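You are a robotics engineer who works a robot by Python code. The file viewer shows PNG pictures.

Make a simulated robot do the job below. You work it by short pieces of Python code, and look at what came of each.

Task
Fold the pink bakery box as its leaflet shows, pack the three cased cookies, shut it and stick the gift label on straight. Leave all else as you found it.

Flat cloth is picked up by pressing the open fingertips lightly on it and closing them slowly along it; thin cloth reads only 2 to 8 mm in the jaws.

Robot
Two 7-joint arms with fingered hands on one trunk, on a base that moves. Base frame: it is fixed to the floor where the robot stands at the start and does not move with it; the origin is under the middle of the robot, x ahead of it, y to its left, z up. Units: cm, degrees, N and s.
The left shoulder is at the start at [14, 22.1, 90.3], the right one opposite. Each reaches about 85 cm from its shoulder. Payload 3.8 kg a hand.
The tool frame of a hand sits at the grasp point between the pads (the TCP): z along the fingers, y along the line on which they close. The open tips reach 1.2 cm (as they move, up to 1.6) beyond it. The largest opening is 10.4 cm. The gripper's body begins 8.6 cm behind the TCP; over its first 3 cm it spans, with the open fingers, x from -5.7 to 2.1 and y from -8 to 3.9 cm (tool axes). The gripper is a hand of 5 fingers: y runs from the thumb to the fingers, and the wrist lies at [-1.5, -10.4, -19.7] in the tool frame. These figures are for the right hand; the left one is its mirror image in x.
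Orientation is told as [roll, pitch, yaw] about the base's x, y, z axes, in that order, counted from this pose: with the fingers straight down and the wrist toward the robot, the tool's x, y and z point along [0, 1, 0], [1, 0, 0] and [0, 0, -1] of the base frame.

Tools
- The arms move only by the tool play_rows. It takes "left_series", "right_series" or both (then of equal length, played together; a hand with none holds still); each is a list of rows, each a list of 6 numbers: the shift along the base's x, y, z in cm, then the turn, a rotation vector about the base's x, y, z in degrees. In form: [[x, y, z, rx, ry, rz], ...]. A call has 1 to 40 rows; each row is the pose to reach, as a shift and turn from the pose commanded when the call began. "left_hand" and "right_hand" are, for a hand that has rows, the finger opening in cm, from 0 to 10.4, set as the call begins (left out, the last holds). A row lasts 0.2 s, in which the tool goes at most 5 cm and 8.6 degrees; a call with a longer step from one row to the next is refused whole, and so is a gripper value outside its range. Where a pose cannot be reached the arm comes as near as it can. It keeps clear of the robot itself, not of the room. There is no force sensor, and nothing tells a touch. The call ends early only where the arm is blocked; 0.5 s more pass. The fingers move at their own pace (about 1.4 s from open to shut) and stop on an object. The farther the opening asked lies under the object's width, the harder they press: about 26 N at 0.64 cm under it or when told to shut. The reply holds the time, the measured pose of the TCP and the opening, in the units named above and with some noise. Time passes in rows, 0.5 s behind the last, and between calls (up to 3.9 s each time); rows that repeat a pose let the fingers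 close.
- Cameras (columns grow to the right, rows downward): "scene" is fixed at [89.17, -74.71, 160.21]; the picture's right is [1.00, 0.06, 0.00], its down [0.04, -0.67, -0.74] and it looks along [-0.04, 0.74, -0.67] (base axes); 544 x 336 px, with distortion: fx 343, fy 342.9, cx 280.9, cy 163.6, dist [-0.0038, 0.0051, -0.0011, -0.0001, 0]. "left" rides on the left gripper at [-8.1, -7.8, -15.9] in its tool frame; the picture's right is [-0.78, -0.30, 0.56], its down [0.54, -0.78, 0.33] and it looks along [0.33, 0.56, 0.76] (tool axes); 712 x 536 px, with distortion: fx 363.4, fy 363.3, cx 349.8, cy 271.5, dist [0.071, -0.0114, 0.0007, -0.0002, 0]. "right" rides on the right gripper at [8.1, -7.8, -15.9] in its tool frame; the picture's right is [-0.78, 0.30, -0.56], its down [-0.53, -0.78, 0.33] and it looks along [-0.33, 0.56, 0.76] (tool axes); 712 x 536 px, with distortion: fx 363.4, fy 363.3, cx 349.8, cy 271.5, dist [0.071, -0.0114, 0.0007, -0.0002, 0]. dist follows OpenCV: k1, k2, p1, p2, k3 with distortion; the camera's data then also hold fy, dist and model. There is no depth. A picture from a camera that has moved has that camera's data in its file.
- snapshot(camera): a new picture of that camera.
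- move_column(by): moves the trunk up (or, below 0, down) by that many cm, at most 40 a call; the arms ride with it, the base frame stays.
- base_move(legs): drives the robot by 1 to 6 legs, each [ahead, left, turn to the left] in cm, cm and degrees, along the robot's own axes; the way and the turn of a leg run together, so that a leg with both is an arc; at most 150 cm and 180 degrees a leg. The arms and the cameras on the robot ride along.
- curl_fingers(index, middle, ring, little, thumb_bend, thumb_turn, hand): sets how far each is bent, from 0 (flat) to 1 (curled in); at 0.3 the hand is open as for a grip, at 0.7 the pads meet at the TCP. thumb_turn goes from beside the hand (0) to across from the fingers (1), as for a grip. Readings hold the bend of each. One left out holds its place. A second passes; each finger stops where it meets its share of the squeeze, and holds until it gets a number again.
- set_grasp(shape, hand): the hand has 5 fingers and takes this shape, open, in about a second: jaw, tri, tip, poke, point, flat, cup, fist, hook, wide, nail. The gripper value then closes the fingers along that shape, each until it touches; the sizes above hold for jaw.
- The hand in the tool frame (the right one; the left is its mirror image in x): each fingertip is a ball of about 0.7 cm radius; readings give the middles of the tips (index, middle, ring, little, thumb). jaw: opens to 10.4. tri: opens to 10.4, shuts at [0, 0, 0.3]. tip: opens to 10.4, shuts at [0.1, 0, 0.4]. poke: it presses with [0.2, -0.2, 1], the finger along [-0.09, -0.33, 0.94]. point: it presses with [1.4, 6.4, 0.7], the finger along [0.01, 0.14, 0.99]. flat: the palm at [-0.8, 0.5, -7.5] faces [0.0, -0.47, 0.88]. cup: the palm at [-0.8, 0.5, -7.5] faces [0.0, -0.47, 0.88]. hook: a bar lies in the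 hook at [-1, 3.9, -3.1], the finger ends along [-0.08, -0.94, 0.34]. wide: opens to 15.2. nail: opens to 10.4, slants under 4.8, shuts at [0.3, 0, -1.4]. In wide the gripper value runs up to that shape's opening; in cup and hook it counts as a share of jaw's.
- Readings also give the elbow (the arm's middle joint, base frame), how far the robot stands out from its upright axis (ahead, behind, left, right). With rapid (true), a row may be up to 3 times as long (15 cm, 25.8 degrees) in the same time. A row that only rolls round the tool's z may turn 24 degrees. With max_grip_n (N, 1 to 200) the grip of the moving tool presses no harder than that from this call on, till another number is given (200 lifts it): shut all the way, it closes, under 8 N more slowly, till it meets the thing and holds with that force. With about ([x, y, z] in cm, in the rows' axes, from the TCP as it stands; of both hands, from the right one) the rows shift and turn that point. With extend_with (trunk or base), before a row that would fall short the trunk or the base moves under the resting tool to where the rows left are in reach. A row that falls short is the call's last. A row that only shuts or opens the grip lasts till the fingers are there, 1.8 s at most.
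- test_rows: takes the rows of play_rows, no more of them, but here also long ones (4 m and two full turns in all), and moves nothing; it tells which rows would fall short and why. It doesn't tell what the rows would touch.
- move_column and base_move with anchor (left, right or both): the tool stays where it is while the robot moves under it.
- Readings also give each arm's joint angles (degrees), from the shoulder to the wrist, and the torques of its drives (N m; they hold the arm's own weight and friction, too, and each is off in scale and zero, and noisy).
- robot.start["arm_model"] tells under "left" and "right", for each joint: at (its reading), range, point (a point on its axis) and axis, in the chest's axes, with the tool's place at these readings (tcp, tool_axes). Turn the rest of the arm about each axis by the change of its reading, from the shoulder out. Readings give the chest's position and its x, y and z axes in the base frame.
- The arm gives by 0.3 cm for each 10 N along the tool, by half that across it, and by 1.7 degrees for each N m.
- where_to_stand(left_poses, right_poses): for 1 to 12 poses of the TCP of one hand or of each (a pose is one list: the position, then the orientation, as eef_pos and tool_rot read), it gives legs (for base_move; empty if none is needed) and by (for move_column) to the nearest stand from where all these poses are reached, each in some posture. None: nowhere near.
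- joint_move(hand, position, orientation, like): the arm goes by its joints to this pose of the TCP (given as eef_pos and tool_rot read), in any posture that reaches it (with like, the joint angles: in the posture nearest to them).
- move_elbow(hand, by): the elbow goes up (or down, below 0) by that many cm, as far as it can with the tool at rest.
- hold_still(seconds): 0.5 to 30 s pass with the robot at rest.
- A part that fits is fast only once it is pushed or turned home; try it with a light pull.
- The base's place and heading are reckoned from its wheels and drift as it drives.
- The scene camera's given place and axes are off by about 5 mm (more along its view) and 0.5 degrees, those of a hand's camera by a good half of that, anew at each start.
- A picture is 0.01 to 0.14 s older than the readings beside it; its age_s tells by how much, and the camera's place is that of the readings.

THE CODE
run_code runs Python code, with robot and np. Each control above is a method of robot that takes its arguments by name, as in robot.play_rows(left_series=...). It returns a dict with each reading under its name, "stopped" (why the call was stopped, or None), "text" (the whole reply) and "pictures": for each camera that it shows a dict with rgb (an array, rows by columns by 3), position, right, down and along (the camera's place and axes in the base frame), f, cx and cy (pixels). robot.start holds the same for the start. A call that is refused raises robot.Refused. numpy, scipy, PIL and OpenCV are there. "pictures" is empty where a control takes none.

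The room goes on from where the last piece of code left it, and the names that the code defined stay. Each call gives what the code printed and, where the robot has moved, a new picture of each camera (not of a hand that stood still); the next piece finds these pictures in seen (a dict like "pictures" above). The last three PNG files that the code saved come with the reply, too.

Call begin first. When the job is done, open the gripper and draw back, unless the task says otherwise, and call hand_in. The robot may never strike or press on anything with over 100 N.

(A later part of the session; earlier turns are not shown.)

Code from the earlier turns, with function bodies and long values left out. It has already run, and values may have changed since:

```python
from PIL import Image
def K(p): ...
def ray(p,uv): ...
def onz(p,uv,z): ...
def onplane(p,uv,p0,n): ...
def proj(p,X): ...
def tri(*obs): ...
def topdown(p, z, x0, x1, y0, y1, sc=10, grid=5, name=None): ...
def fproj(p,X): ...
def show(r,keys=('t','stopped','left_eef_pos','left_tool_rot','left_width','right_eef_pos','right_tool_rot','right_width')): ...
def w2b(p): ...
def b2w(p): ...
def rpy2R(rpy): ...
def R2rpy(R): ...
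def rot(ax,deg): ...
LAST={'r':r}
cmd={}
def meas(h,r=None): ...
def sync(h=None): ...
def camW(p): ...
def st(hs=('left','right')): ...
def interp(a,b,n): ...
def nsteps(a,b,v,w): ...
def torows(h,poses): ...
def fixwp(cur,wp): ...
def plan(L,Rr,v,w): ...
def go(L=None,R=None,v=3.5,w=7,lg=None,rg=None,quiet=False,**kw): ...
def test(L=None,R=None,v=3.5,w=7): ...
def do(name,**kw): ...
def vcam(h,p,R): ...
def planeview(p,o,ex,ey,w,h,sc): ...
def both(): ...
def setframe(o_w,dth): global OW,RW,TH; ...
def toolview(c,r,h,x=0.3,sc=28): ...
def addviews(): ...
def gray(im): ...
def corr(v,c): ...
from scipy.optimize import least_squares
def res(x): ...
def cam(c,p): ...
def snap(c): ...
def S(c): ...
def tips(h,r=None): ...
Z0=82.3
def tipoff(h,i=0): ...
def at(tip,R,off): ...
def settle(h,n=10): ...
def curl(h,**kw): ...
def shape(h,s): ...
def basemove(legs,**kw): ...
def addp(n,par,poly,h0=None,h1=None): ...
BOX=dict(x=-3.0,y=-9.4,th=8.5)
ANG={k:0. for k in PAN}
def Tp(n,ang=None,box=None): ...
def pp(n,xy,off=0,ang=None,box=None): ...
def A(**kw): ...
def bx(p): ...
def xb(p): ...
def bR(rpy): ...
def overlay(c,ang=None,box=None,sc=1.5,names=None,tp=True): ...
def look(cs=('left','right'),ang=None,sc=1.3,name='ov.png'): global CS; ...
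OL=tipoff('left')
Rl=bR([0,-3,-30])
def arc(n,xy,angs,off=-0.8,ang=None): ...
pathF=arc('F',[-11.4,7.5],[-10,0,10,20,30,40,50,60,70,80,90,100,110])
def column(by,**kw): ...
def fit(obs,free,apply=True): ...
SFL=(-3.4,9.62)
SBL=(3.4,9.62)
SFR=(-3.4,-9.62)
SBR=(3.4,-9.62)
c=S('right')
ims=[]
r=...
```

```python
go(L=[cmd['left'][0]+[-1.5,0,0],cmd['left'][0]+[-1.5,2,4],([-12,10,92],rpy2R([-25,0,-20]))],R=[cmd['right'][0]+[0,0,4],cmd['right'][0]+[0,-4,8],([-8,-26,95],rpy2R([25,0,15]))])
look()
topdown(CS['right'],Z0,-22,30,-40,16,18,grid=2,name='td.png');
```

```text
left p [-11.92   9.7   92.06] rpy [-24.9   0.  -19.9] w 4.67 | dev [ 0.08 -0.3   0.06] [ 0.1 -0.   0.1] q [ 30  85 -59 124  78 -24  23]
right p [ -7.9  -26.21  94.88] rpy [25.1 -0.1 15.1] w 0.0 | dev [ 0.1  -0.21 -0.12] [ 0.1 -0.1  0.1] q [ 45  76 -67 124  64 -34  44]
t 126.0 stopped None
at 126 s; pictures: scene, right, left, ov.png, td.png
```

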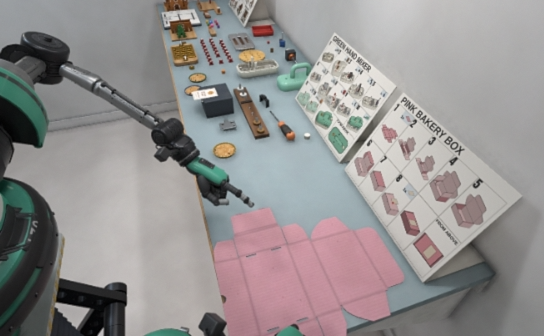

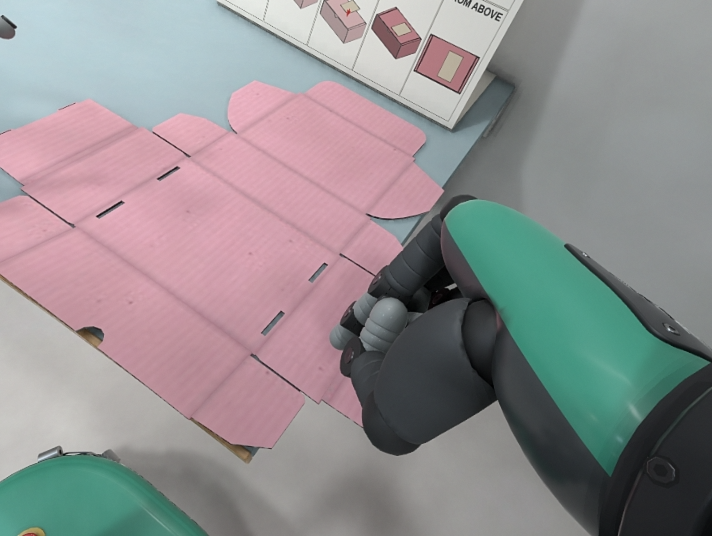

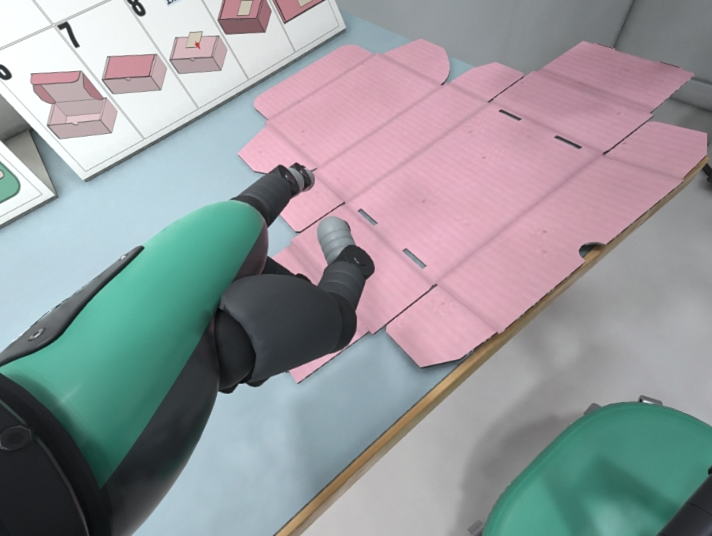

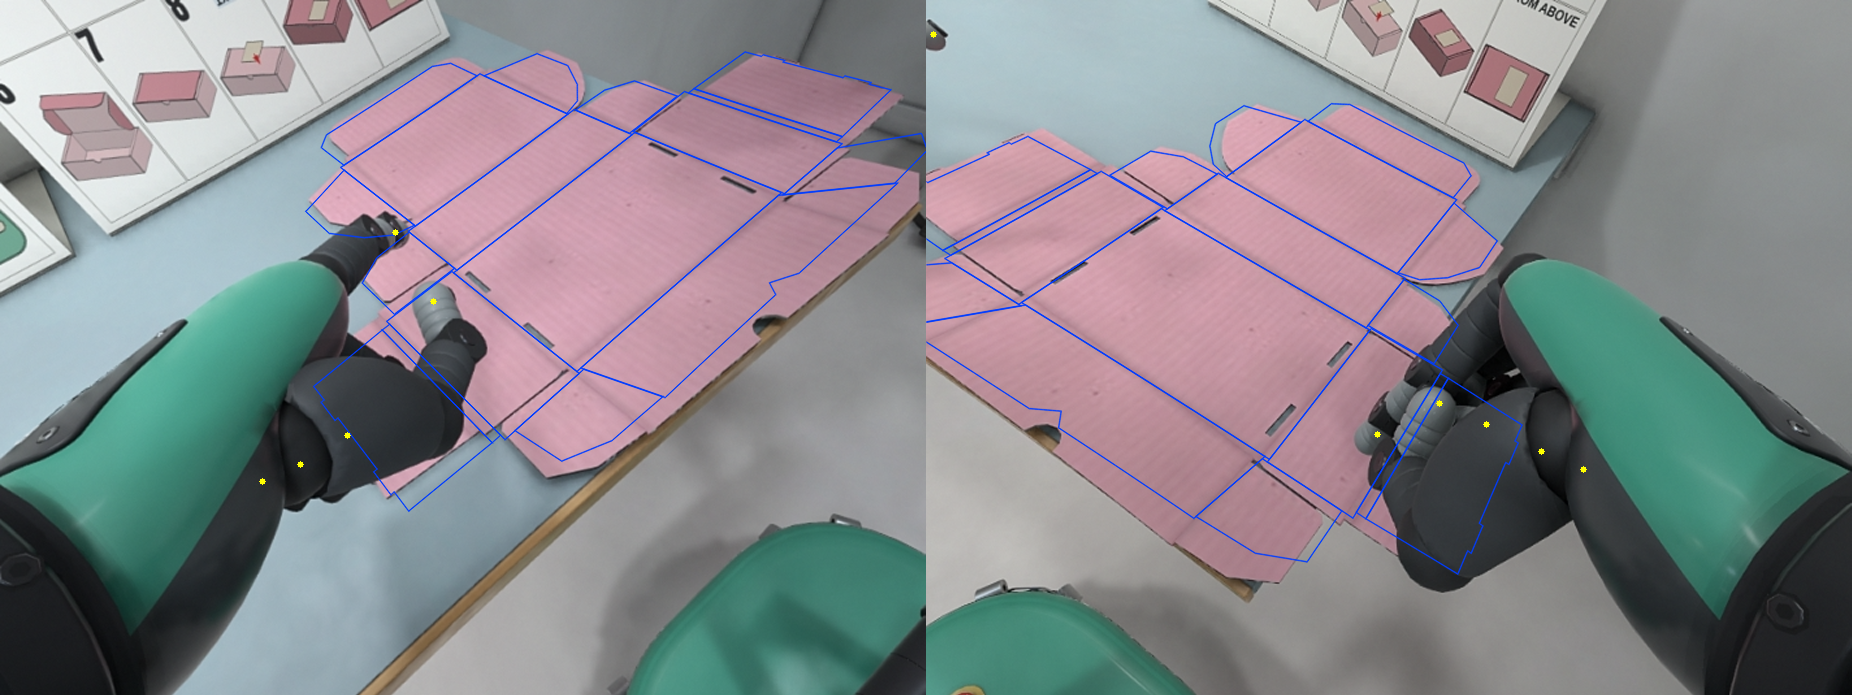

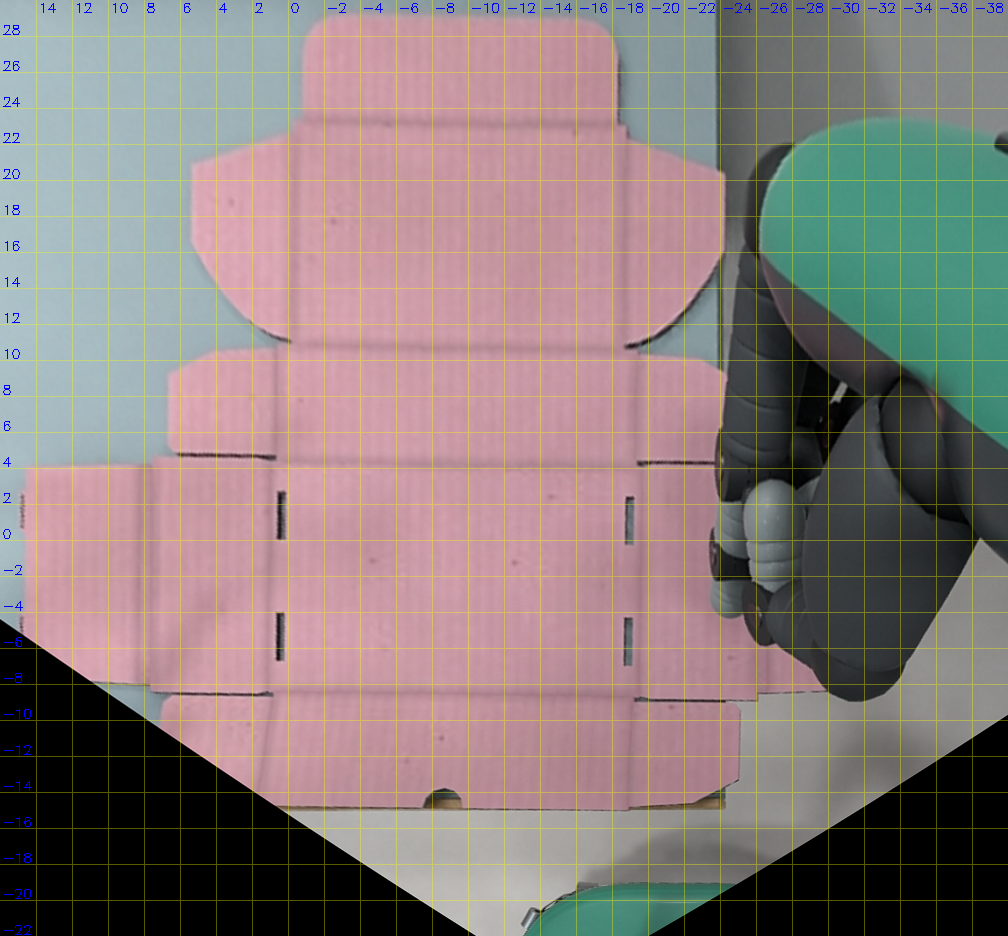

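```python
cl,cr=S('left'),S('right')
fit([(cl,'base',SFL,(414,258)),(cl,'base',SBL,(367,216)),(cl,'base',SBR,(511,115)),(cl,'base',SFR,(568,142)),
     (cr,'base',SFL,(110,209)),(cr,'base',SBL,(168,173)),(cr,'base',SBR,(318,272)),(cr,'base',SFR,(272,322)),
     (cl,'eFl',(-11.15,15.9),(420,367)),(cr,'eFr',(-11.15,-15.9),(273,448)),(cr,'F',(-12.85,-9.9),(191,419)),(cl,'F',(-12.85,9.9),(498,333))],['x','y','th','F'])
shape('right','tip')
go(R=[None],rg=10.4,quiet=True);settle('right');print(LAST['r']['right_fingertips'])
Rh=rot('y',12)@bR([0,0,85])
test(R=[(bx([-3.2,2.5,8]),Rh),(bx([-3.2,2.5,1]),Rh)])
```

```text
{'x': -2.1, 'y': -9.4, 'th': -0.7, 'F': 5.4} res [ 0. -0.  0.  0. -2. -1. -1. -0.  1.  0.  2. -0.  1. -1.  1.  0.  1.  1. -2.  1. -2. -1.  2. -0.]
right [0.31, 0.93, 0.95, 0.96, 0.33, 0.97] [[-0.08, 5.54, 0.26], [-0.94, -0.37, -4.69], [-2.54, -0.71, -5.6], [-3.6, -0.93, -6.2], [0.01, -5.92, 0.22]]
[[-0.08, 5.54, 0.26], [-0.94, -0.37, -4.69], [-2.54, -0.71, -5.6], [-3.6, -0.93, -6.2], [0.01, -5.92, 0.22]]
every row is in reach
right fingertips at the last pose, as now bent (base frame): [[81.0, -27.8, 82.8], [84.4, -33.0, 87.7], [86.2, -32.8, 88.2], [87.4, -32.6, 88.6], [84.1, -38.9, 83.1]]
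at 130 s; pictures: scene, right
```

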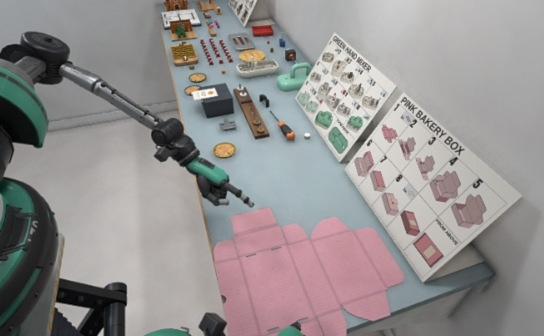

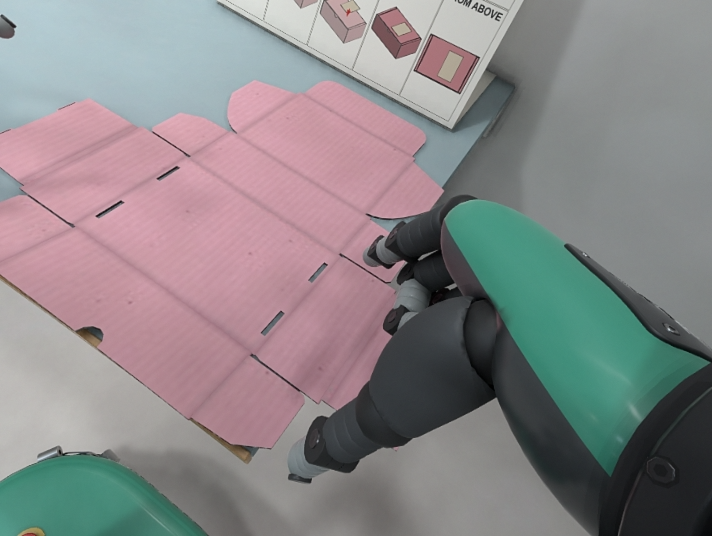

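```python
Rh=rot('y',12)@bR([0,0,90])
go(R=[(bx([-3.0,2.0,9]),Rh),(bx([-3.0,2.0,1.8]),Rh)])
for z in [1.2,1.0,0.8]:
    r=go(R=[bx([-3.0,2.0,z])],v=0.4,quiet=True);print(z,meas('right')[0]-cmd['right'][0],tips('right')[[0,4]].ravel(),r['right_joint torques'])
r=go(R=[cmd['right'][0]+[-3.2,-3.2,0]],v=0.4);print(tips('right')[[0,4]].ravel(),r['right_joint torques'])
look()
topdown(CS['left'],Z0,-22,30,-40,16,18,grid=2,name='td.png');
```

```text
right p [-5.08 -7.41 83.84] rpy [11.9  0.  89.4] w 9.65 | dev [-0.03 -0.09 -0.21] [ 0.1 -0.1  0.1] q [ 56  20 -76  69  95 -61 -51]
t 135.3 stopped None
1.2 [-0.09 -0.01 -0.1 ] [ -5.05  -1.8   83.07  -5.25 -13.26  83.15] [14.41, -1.59, 6.17, 3.66, 0.64, 0.31, -0.03]
1.0 [ 0.01 -0.12 -0.04] [ -4.99  -1.63  82.91  -5.15 -13.36  83.  ] [14.14, -1.14, 5.78, 3.59, 0.57, 0.24, -0.01]
0.8 [-0.03 -0.03  0.09] [ -5.08  -1.43  82.92  -5.16 -13.27  82.96] [14.21, -0.7, 5.54, 3.2, 0.31, 0.17, -0.01]
right p [ -8.23 -10.54  83.04] rpy [11.8  0.2 89.3] w 9.87 | dev [ 0.01 -0.02 -0.01] [-0.1 -0.2  0. ] q [ 53  29 -77  80  94 -58 -49]
t 140.6 stopped None
[ -8.28  -4.67  82.89  -8.37 -16.44  82.88] [13.13, 0.03, 5.33, 3.58, 0.39, -0.07, 0.04]
at 141 s; pictures: scene, right, ov.png, td.png
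```

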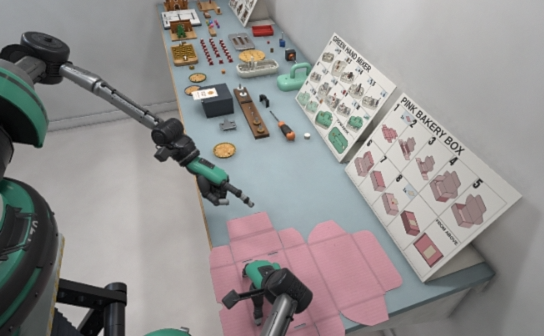

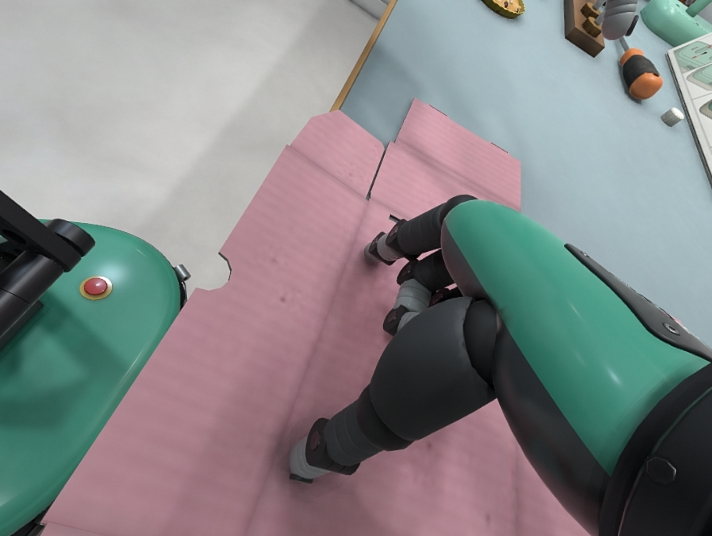

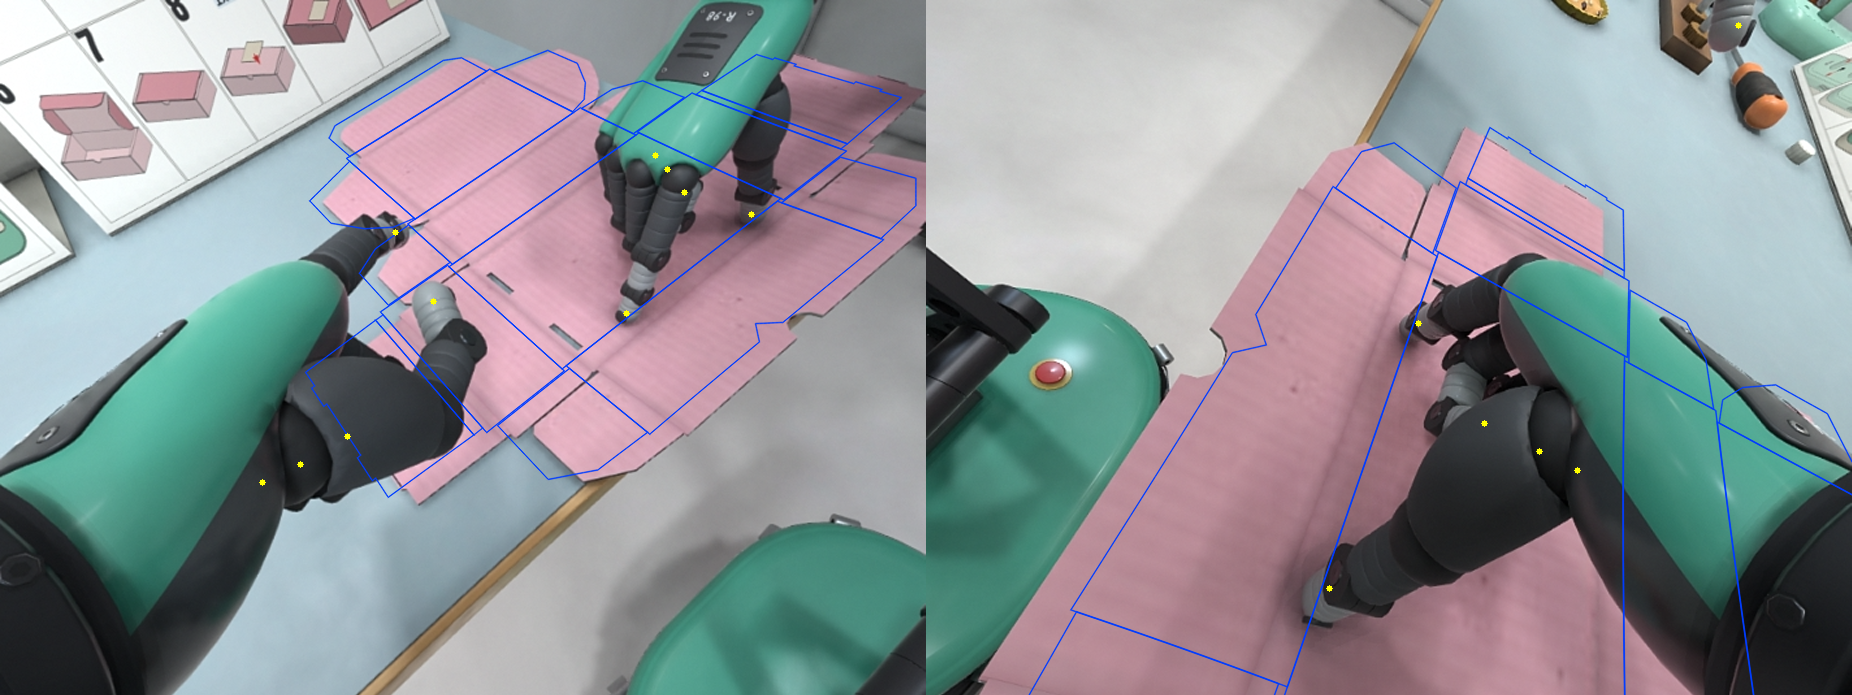

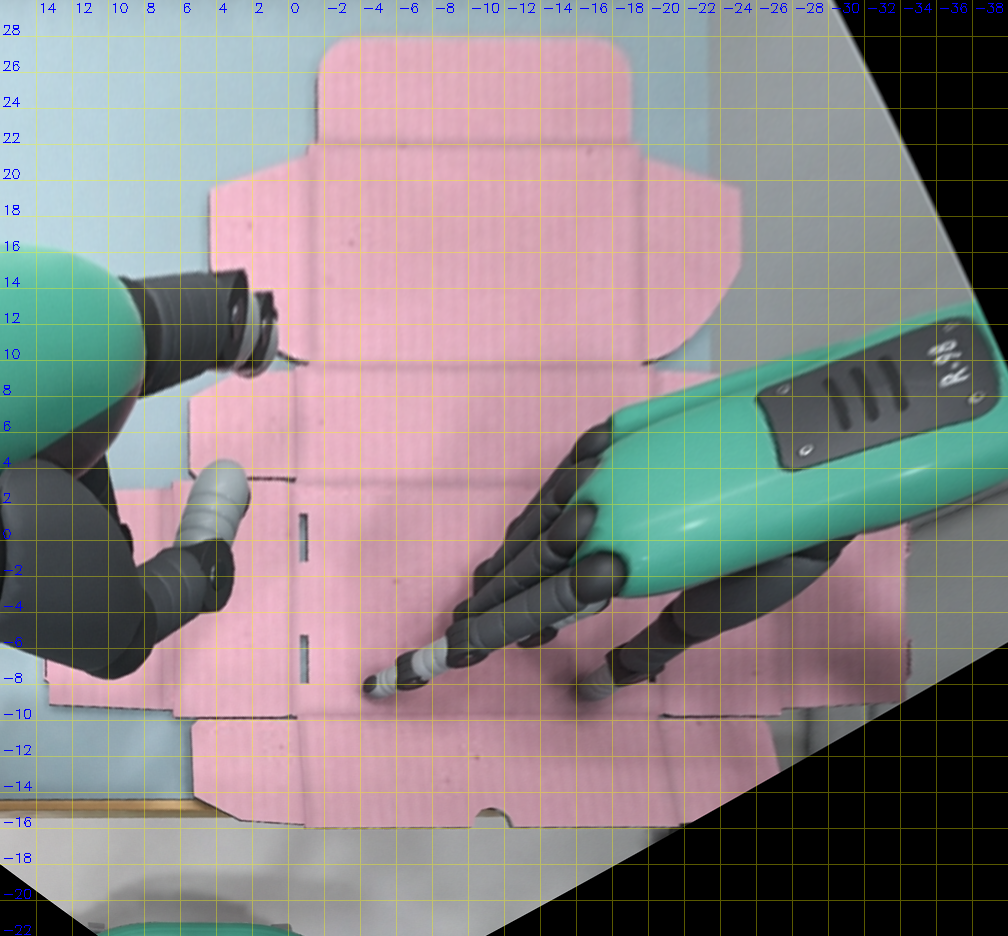

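```python
BOX.update(x=-3.25,y=-10.5,th=-0.3)
go(R=[cmd['right'][0]+[0,0,1.2],bx([-1.5,2.5,2]),bx([-1.5,2.5,1.0])],v=1,quiet=True)
for z in [0.6,0.3,0.0]:
    r=go(R=[bx([-1.5,2.5,z])],v=0.4,quiet=True);print(z,meas('right')[0]-cmd['right'][0],tips('right')[[0,4]].ravel(),r['right_joint torques'])
r=go(R=[cmd['right'][0]+[-2.2,-2.2,0]],v=0.4);print(tips('right')[[0,4]].ravel(),r['right_joint torques'])
c=snap('left')
topdown(c,Z0,-22,30,-40,16,18,grid=2,name='td.png');
```

```text
0.6 [ 0.09 -0.14  0.21] [ -4.73  -2.28  82.89  -4.74 -14.13  83.02] [13.12, -1.01, 4.68, 2.53, 0.21, 0.16, -0.09]
0.3 [ 0.1  -0.12  0.47] [ -4.66  -2.31  82.81  -4.87 -14.27  82.94] [11.24, 0.11, 2.86, 2.06, -0.29, 0.37, -0.12]
0.0 [ 0.04 -0.    0.74] [ -4.7   -2.07  82.75  -4.93 -14.15  82.89] [8.54, -1.11, 1.34, 1.76, -0.32, 0.73, -0.16]
right p [-6.55 -9.82 83.17] rpy [11.3 -0.3 89.6] w 8.99 | dev [0.39 0.37 0.92] [ 0.4 -0.7  0.3] q [ 54  26 -77  75  95 -59 -52]
t 147.3 stopped None
[ -6.6   -4.51  82.78  -6.84 -15.52  82.9 ] [5.79, 2.85, -0.59, -0.52, -1.06, -1.23, -0.11]
at 148 s; pictures: scene, right, td.png
```

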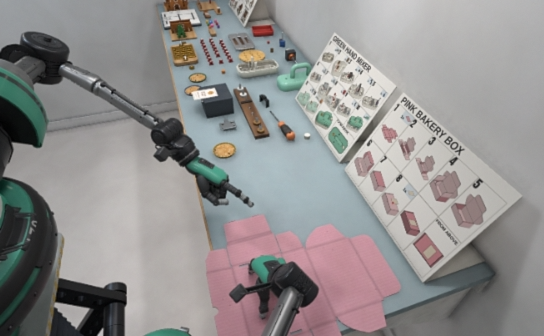

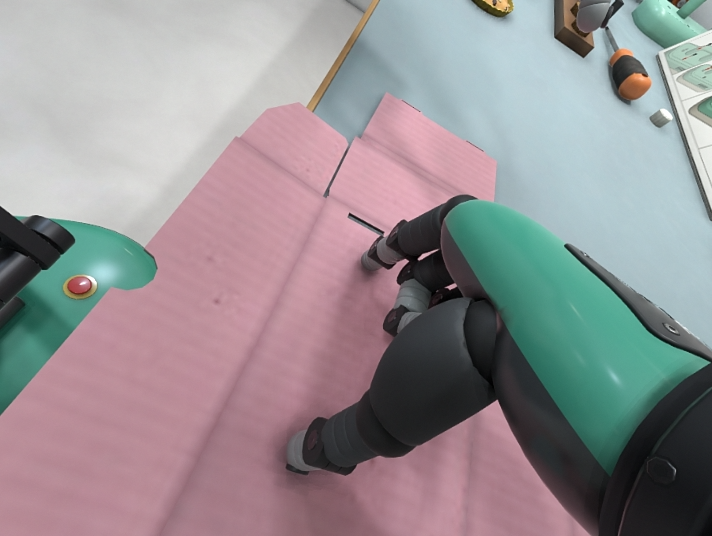

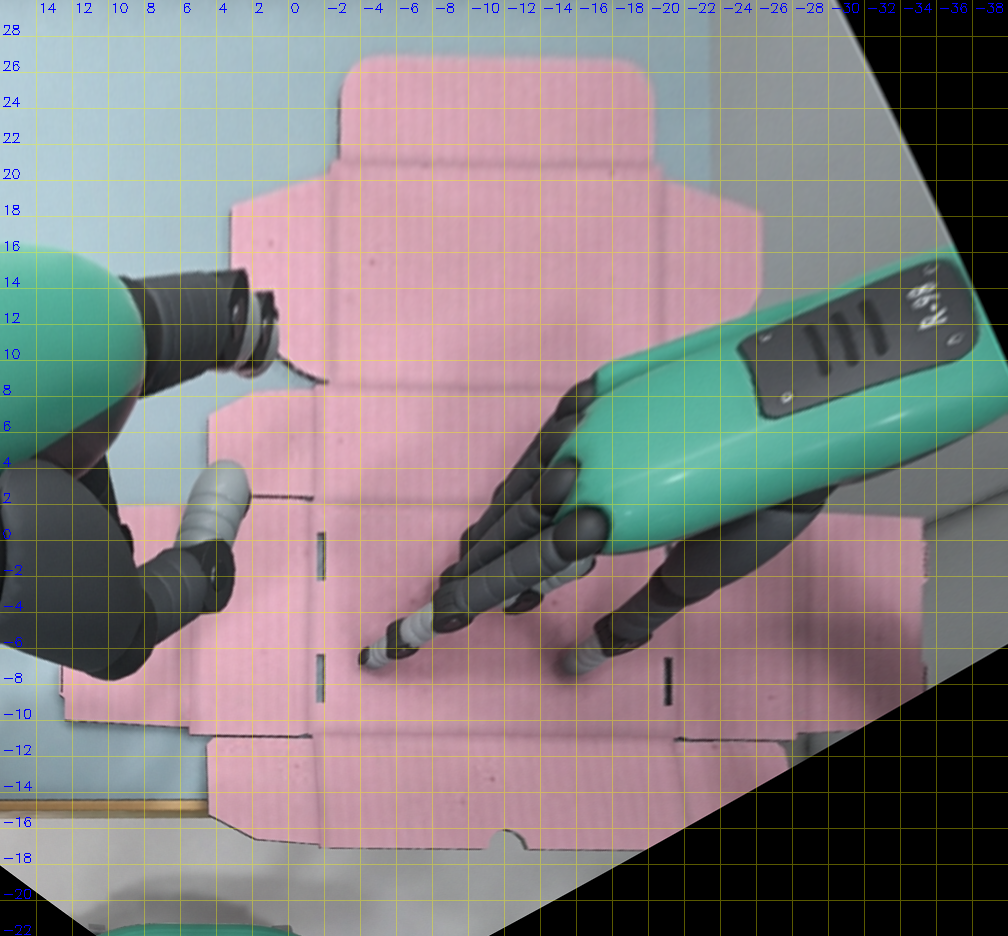

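```python
BOX.update(x=-4.4,y=-11.45,th=-0.6)
go(R=[cmd['right'][0]+[0.4,0.4,0]],v=0.3)
Rl=bR([0,-3,-22])
pathF=arc('F',[-11.0,3.5],np.arange(-10,131,10))
p0=np.array([-15.8,pathF[0][1],80.5])
wl=[at([-12,0,90],Rl,OL),at(p0+[-2.9,0,4.5],Rl,OL),at(p0+[-2.9,0,0],Rl,OL),at(p0,Rl,OL)]
test(L=wl+[at(p,Rl,OL) for p in pathF[3:]])
```

```text
right p [-6.59 -9.67 83.15] rpy [11.6 -0.6 89. ] w 8.79 | dev [-0.05  0.12  0.9 ] [ 0.7 -0.4 -0.3] q [ 54  25 -77  74  96 -59 -52]
t 150.6 stopped None
every row is in reach
left fingertips at the last pose, as now bent (base frame): [[80.1, -35.2, 86.3], [69.7, -32.8, 89.0], [69.4, -31.3, 89.6], [69.4, -30.2, 90.0], [74.1, -36.2, 87.1]]
at 151 s; pictures: scene
```

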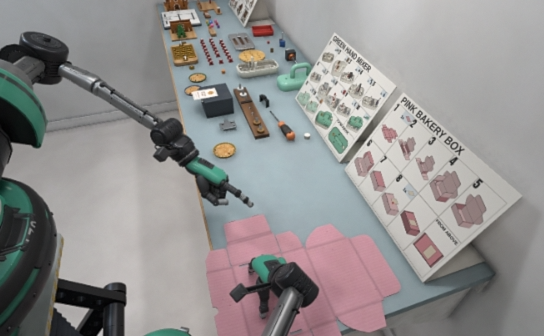

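```python
go(L=wl[:3]);go(L=wl[3:],v=1)
def lg_(h):
    r=LAST['r'];print(h,tips(h)[0],r[h+'_fingertips'][0],r[h+'_joint torques'])
lg_('left')
go(L=[at(p0+[0,0,2.3],Rl,OL)],v=0.5,quiet=True);lg_('left')
for p in pathF[3:8]:
    go(L=[at(p,Rl,OL)],v=0.5,quiet=True);lg_('left')
ANG['F']=60
look()
```

```text
left p [-26.97  -2.97  77.51] rpy [ -0.1  -3.2 -22.3] w 4.67 | dev [0.01 0.11 0.03] [-0.2 -0.1  0.3] q [  7  53 -77 127 -24 -58  72]
t 156.2 stopped None
left p [-24.15  -3.01  77.57] rpy [ -0.1  -3.2 -22.3] w 4.67 | dev [-0.07  0.06  0.09] [-0.2 -0.1  0.3] q [ 10  52 -76 125 -19 -57  70]
t 158.3 stopped None
left [-15.91  -7.71  80.51] [-1.22, 9.56, -2.41] [4.12, 2.98, 2.35, 5.75, -0.69, 0.28, -0.01]
left [-15.76  -7.88  82.71] [-1.3, 9.66, -2.52] [5.79, 3.23, 3.62, 6.49, -1.12, 0.84, 0.03]
left [-15.55  -7.96  82.97] [-1.21, 9.63, -2.44] [6.93, 3.19, 4.63, 5.26, -1.03, 0.24, 0.05]
left [-15.12  -7.72  83.68] [-0.99, 9.55, -2.46] [6.33, 3.46, 4.72, 6.26, -1.13, 0.53, 0.08]
left [-14.82  -7.7   84.39] [-0.8, 9.54, -2.38] [6.84, 4.28, 4.72, 5.87, -1.32, 0.35, 0.14]
left [-14.47  -7.53  84.84] [-0.78, 9.39, -2.18] [8.64, 4.29, 6.03, 5.72, -1.78, 0.31, 0.17]
left [-14.27  -8.01  85.42] [-1.42, 9.22, -2.02] [8.47, 4.43, 5.61, 5.4, -1.63, 0.27, 0.15]
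at 166 s; pictures: scene, left, ov.png
```

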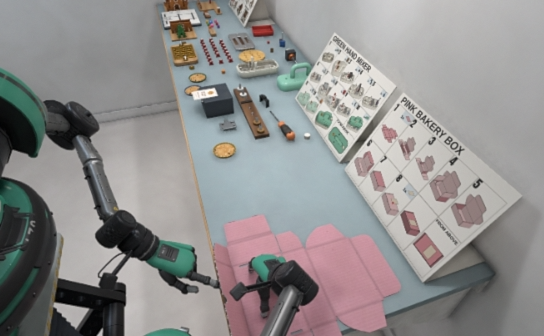

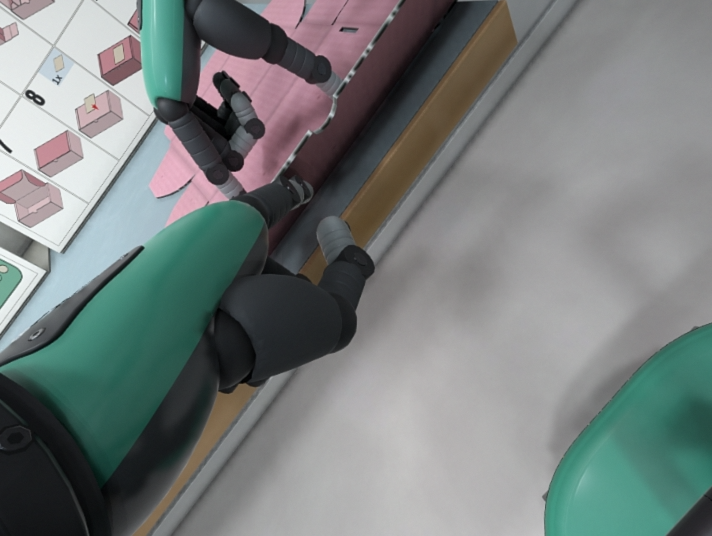

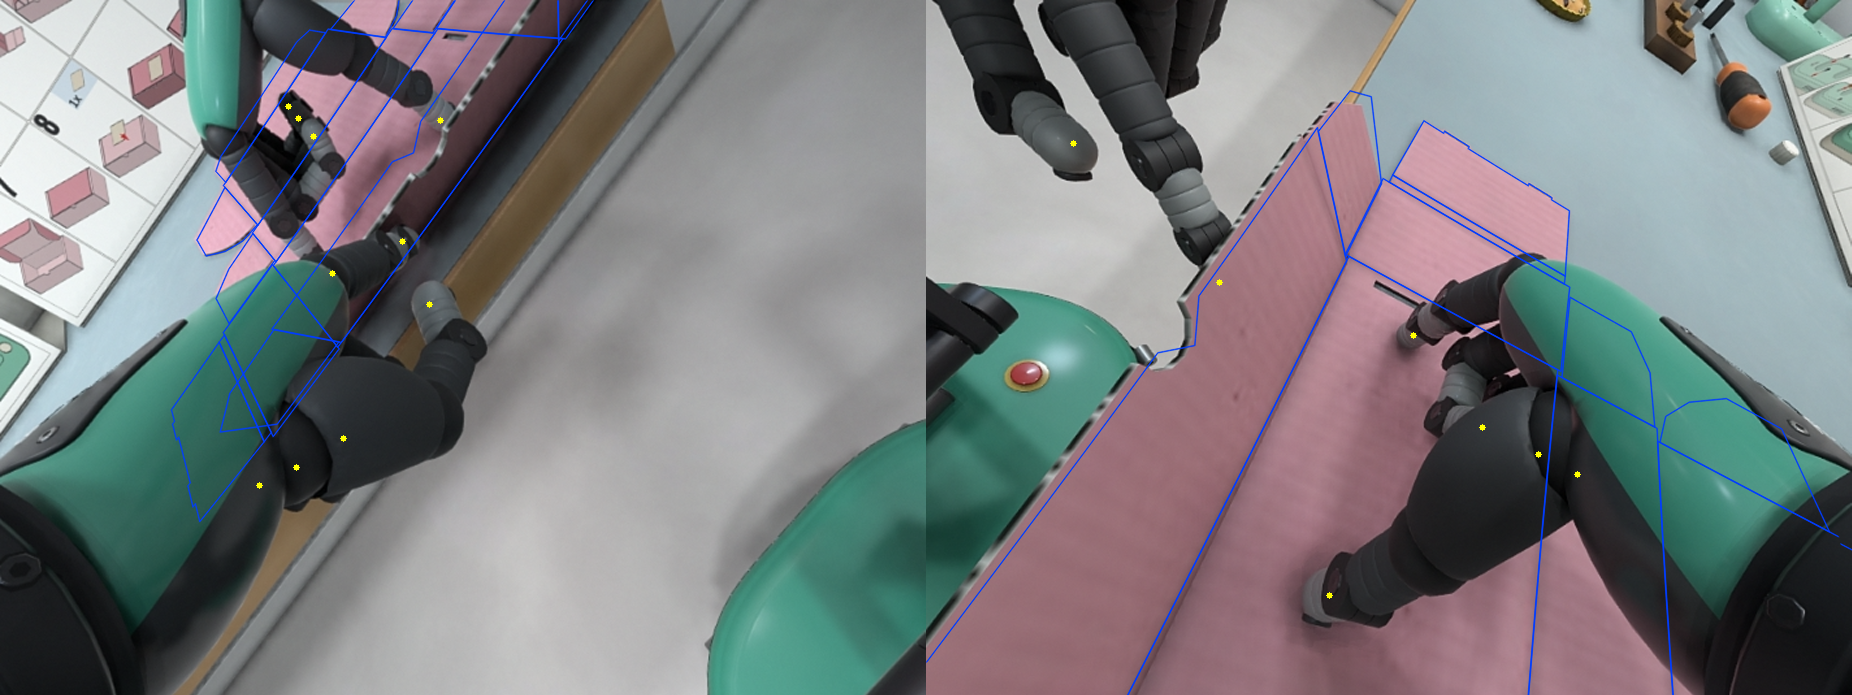

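```python
for a in range(70,121,10):
    go(L=[at(arc('F',[-11.2,3.5],[a])[0],Rl,OL)],v=0.5,quiet=True);lg_('left')
ANG['F']=115
st();look()
```

```text
left [-13.36  -7.38  86.24] [-0.63, 9.35, -2.12] [7.21, 4.72, 6.0, 4.88, -1.42, 0.23, 0.15]
left [-12.11  -7.75  87.22] [-0.77, 9.9, -2.79] [7.52, 4.72, 5.72, 4.57, -1.48, 0.19, 0.2]
left [-12.13  -8.03  86.79] [-1.46, 9.11, -2.05] [8.55, 3.76, 5.68, 4.11, -1.18, 0.09, 0.12]
left [-11.1   -8.48  87.08] [-1.9, 9.51, -2.28] [8.23, 2.44, 5.3, 5.31, -0.94, 0.6, -0.01]
left [-9.78 -7.46 87.23] [-0.84, 9.4, -2.31] [6.02, 3.9, 3.94, 4.38, -0.42, 0.46, -0.07]
left [-8.92 -7.94 87.18] [-0.72, 9.83, -2.64] [8.57, 4.71, 5.74, 4.21, -1.06, 0.13, 0.15]
left p [-17.5   -3.42  84.  ] rpy [  0.   -3.2 -23.5] w 4.95 | dev [-0.31 -0.28  0.13] [-0.1 -0.2 -0.9] q [ 20  52 -70 129   0 -61  59]
right p [-6.38 -9.47 83.11] rpy [11.5 -0.3 89.4] w 8.77 | dev [0.16 0.33 0.86] [ 0.4 -0.5  0.1] q [ 54  24 -77  73  96 -59 -52]
t 174.3 stopped None
at 175 s; pictures: scene, left, ov.png
```

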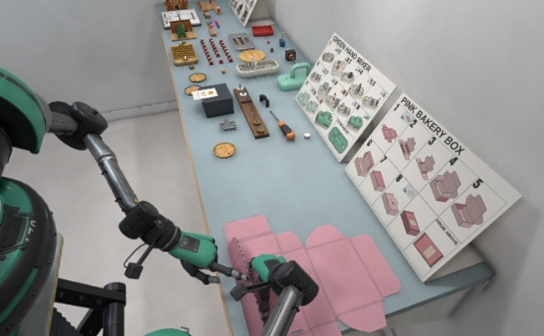

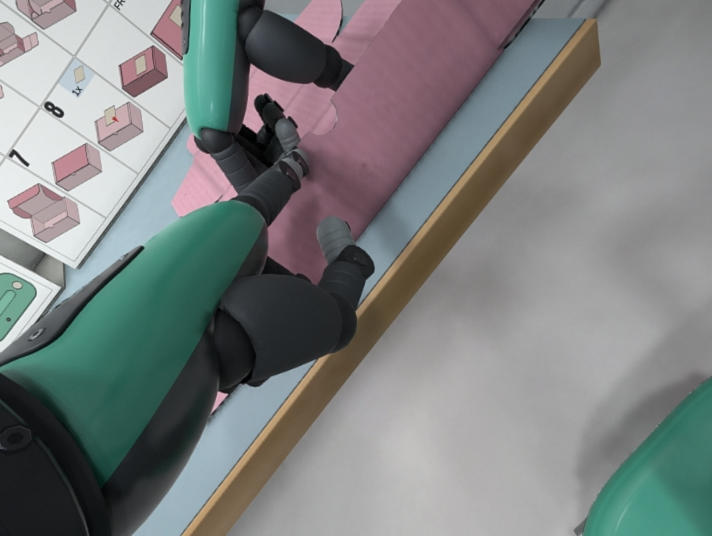

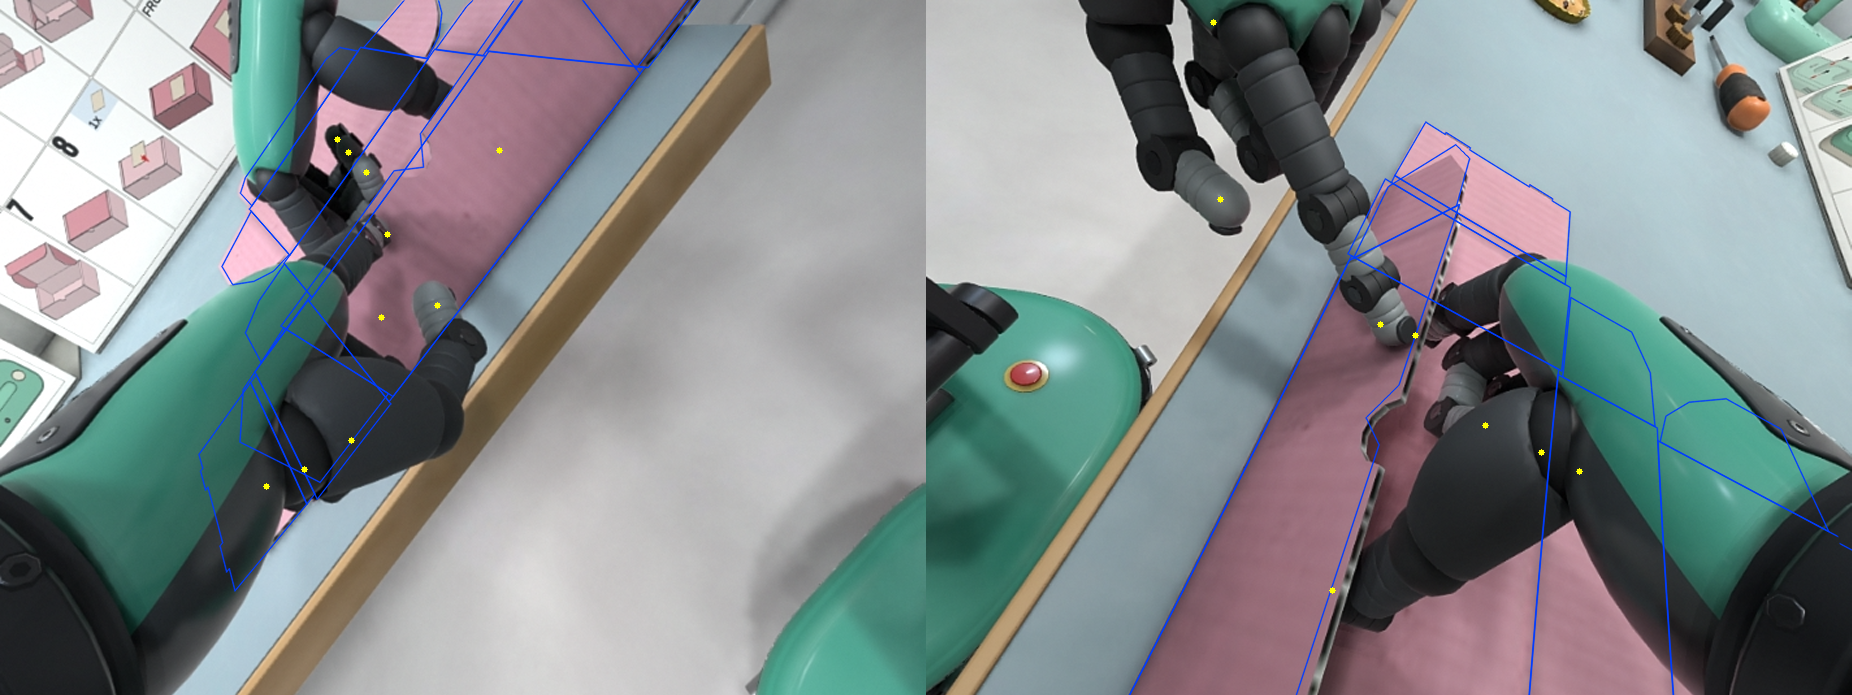

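```python
go(L=[at(arc('F',[-11.2,3.5],[a])[0],Rl,OL) for a in(100,80,60)]+[at(arc('F',[-11.2,3.5],[60])[0]+[-2.5,0,0],Rl,OL)],v=0.8)
lg_('left')
ANG['F']=90
look()
```

```text
left p [-24.55  -3.18  83.27] rpy [ -0.   -3.  -22.7] w 4.67 | dev [ 0.04 -0.09  0.2 ] [ 0.   0.  -0.1] q [ 12  55 -75 136 -14 -64  66]
t 180.3 stopped None
left [-16.36  -7.92  86.29] [-1.21, 9.53, -2.52] [5.06, 3.41, 2.86, 5.37, -0.57, 0.43, -0.08]
at 181 s; pictures: scene, left, ov.png
```

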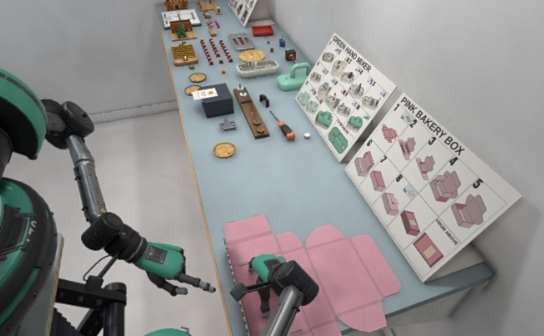

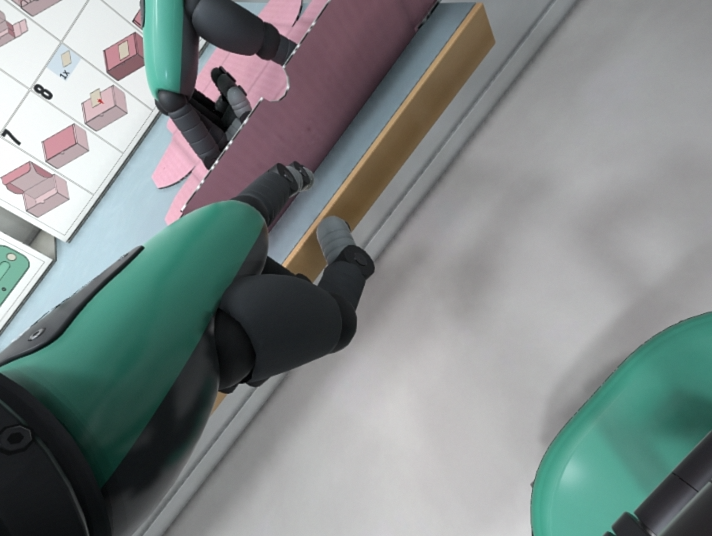

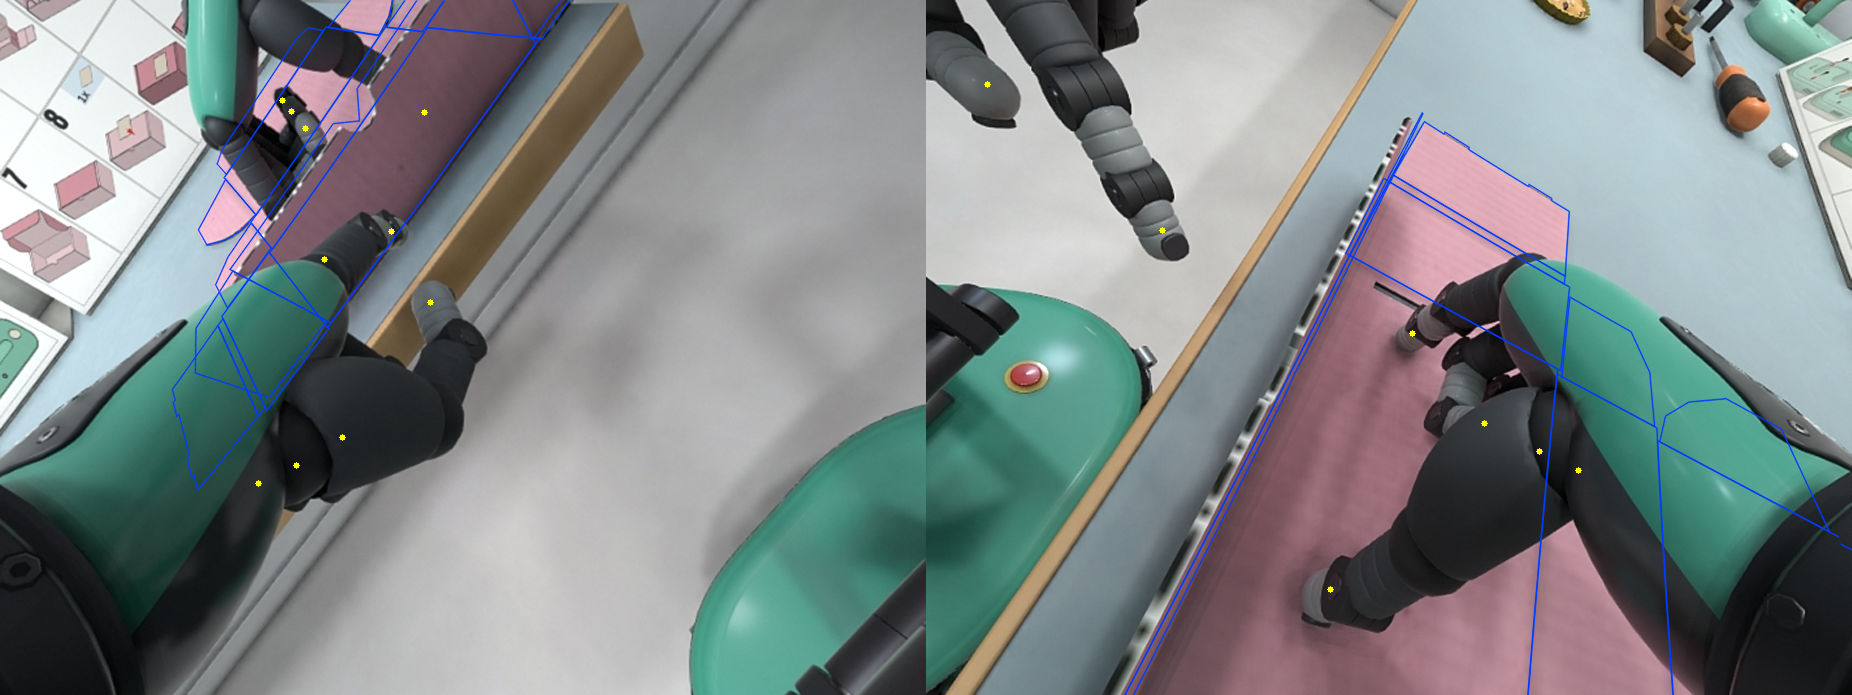

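```python
go(L=[at(arc('F',[-11.2,3.5],[a])[0],Rl,OL) for a in(75,90,100,110,118,122.5)],v=0.6,quiet=True);lg_('left')
c1=snap('right')
go(L=[at(arc('F',[-11.2,3.5],[a])[0],Rl,OL) for a in(100,80,60)]+[at(arc('F',[-11.2,3.5],[60])[0]+[-2.5,0,0],Rl,OL)],v=0.8)
c2=snap('right')
Image.fromarray(np.hstack([overlay(c1,A(F=120)),overlay(c2)])).save('ov.png')
```

```text
left [-8.81 -7.82 86.88] [-1.28, 9.6, -2.38] [7.89, 3.27, 4.98, 4.24, -0.64, 0.34, -0.05]
left p [-24.47  -2.97  83.18] rpy [ -0.   -3.1 -22.6] w 4.74 | dev [0.12 0.13 0.11] [-0.  -0.1 -0. ] q [ 11  55 -74 136 -14 -63  66]
t 190.2 stopped None
at 191 s; pictures: scene
```

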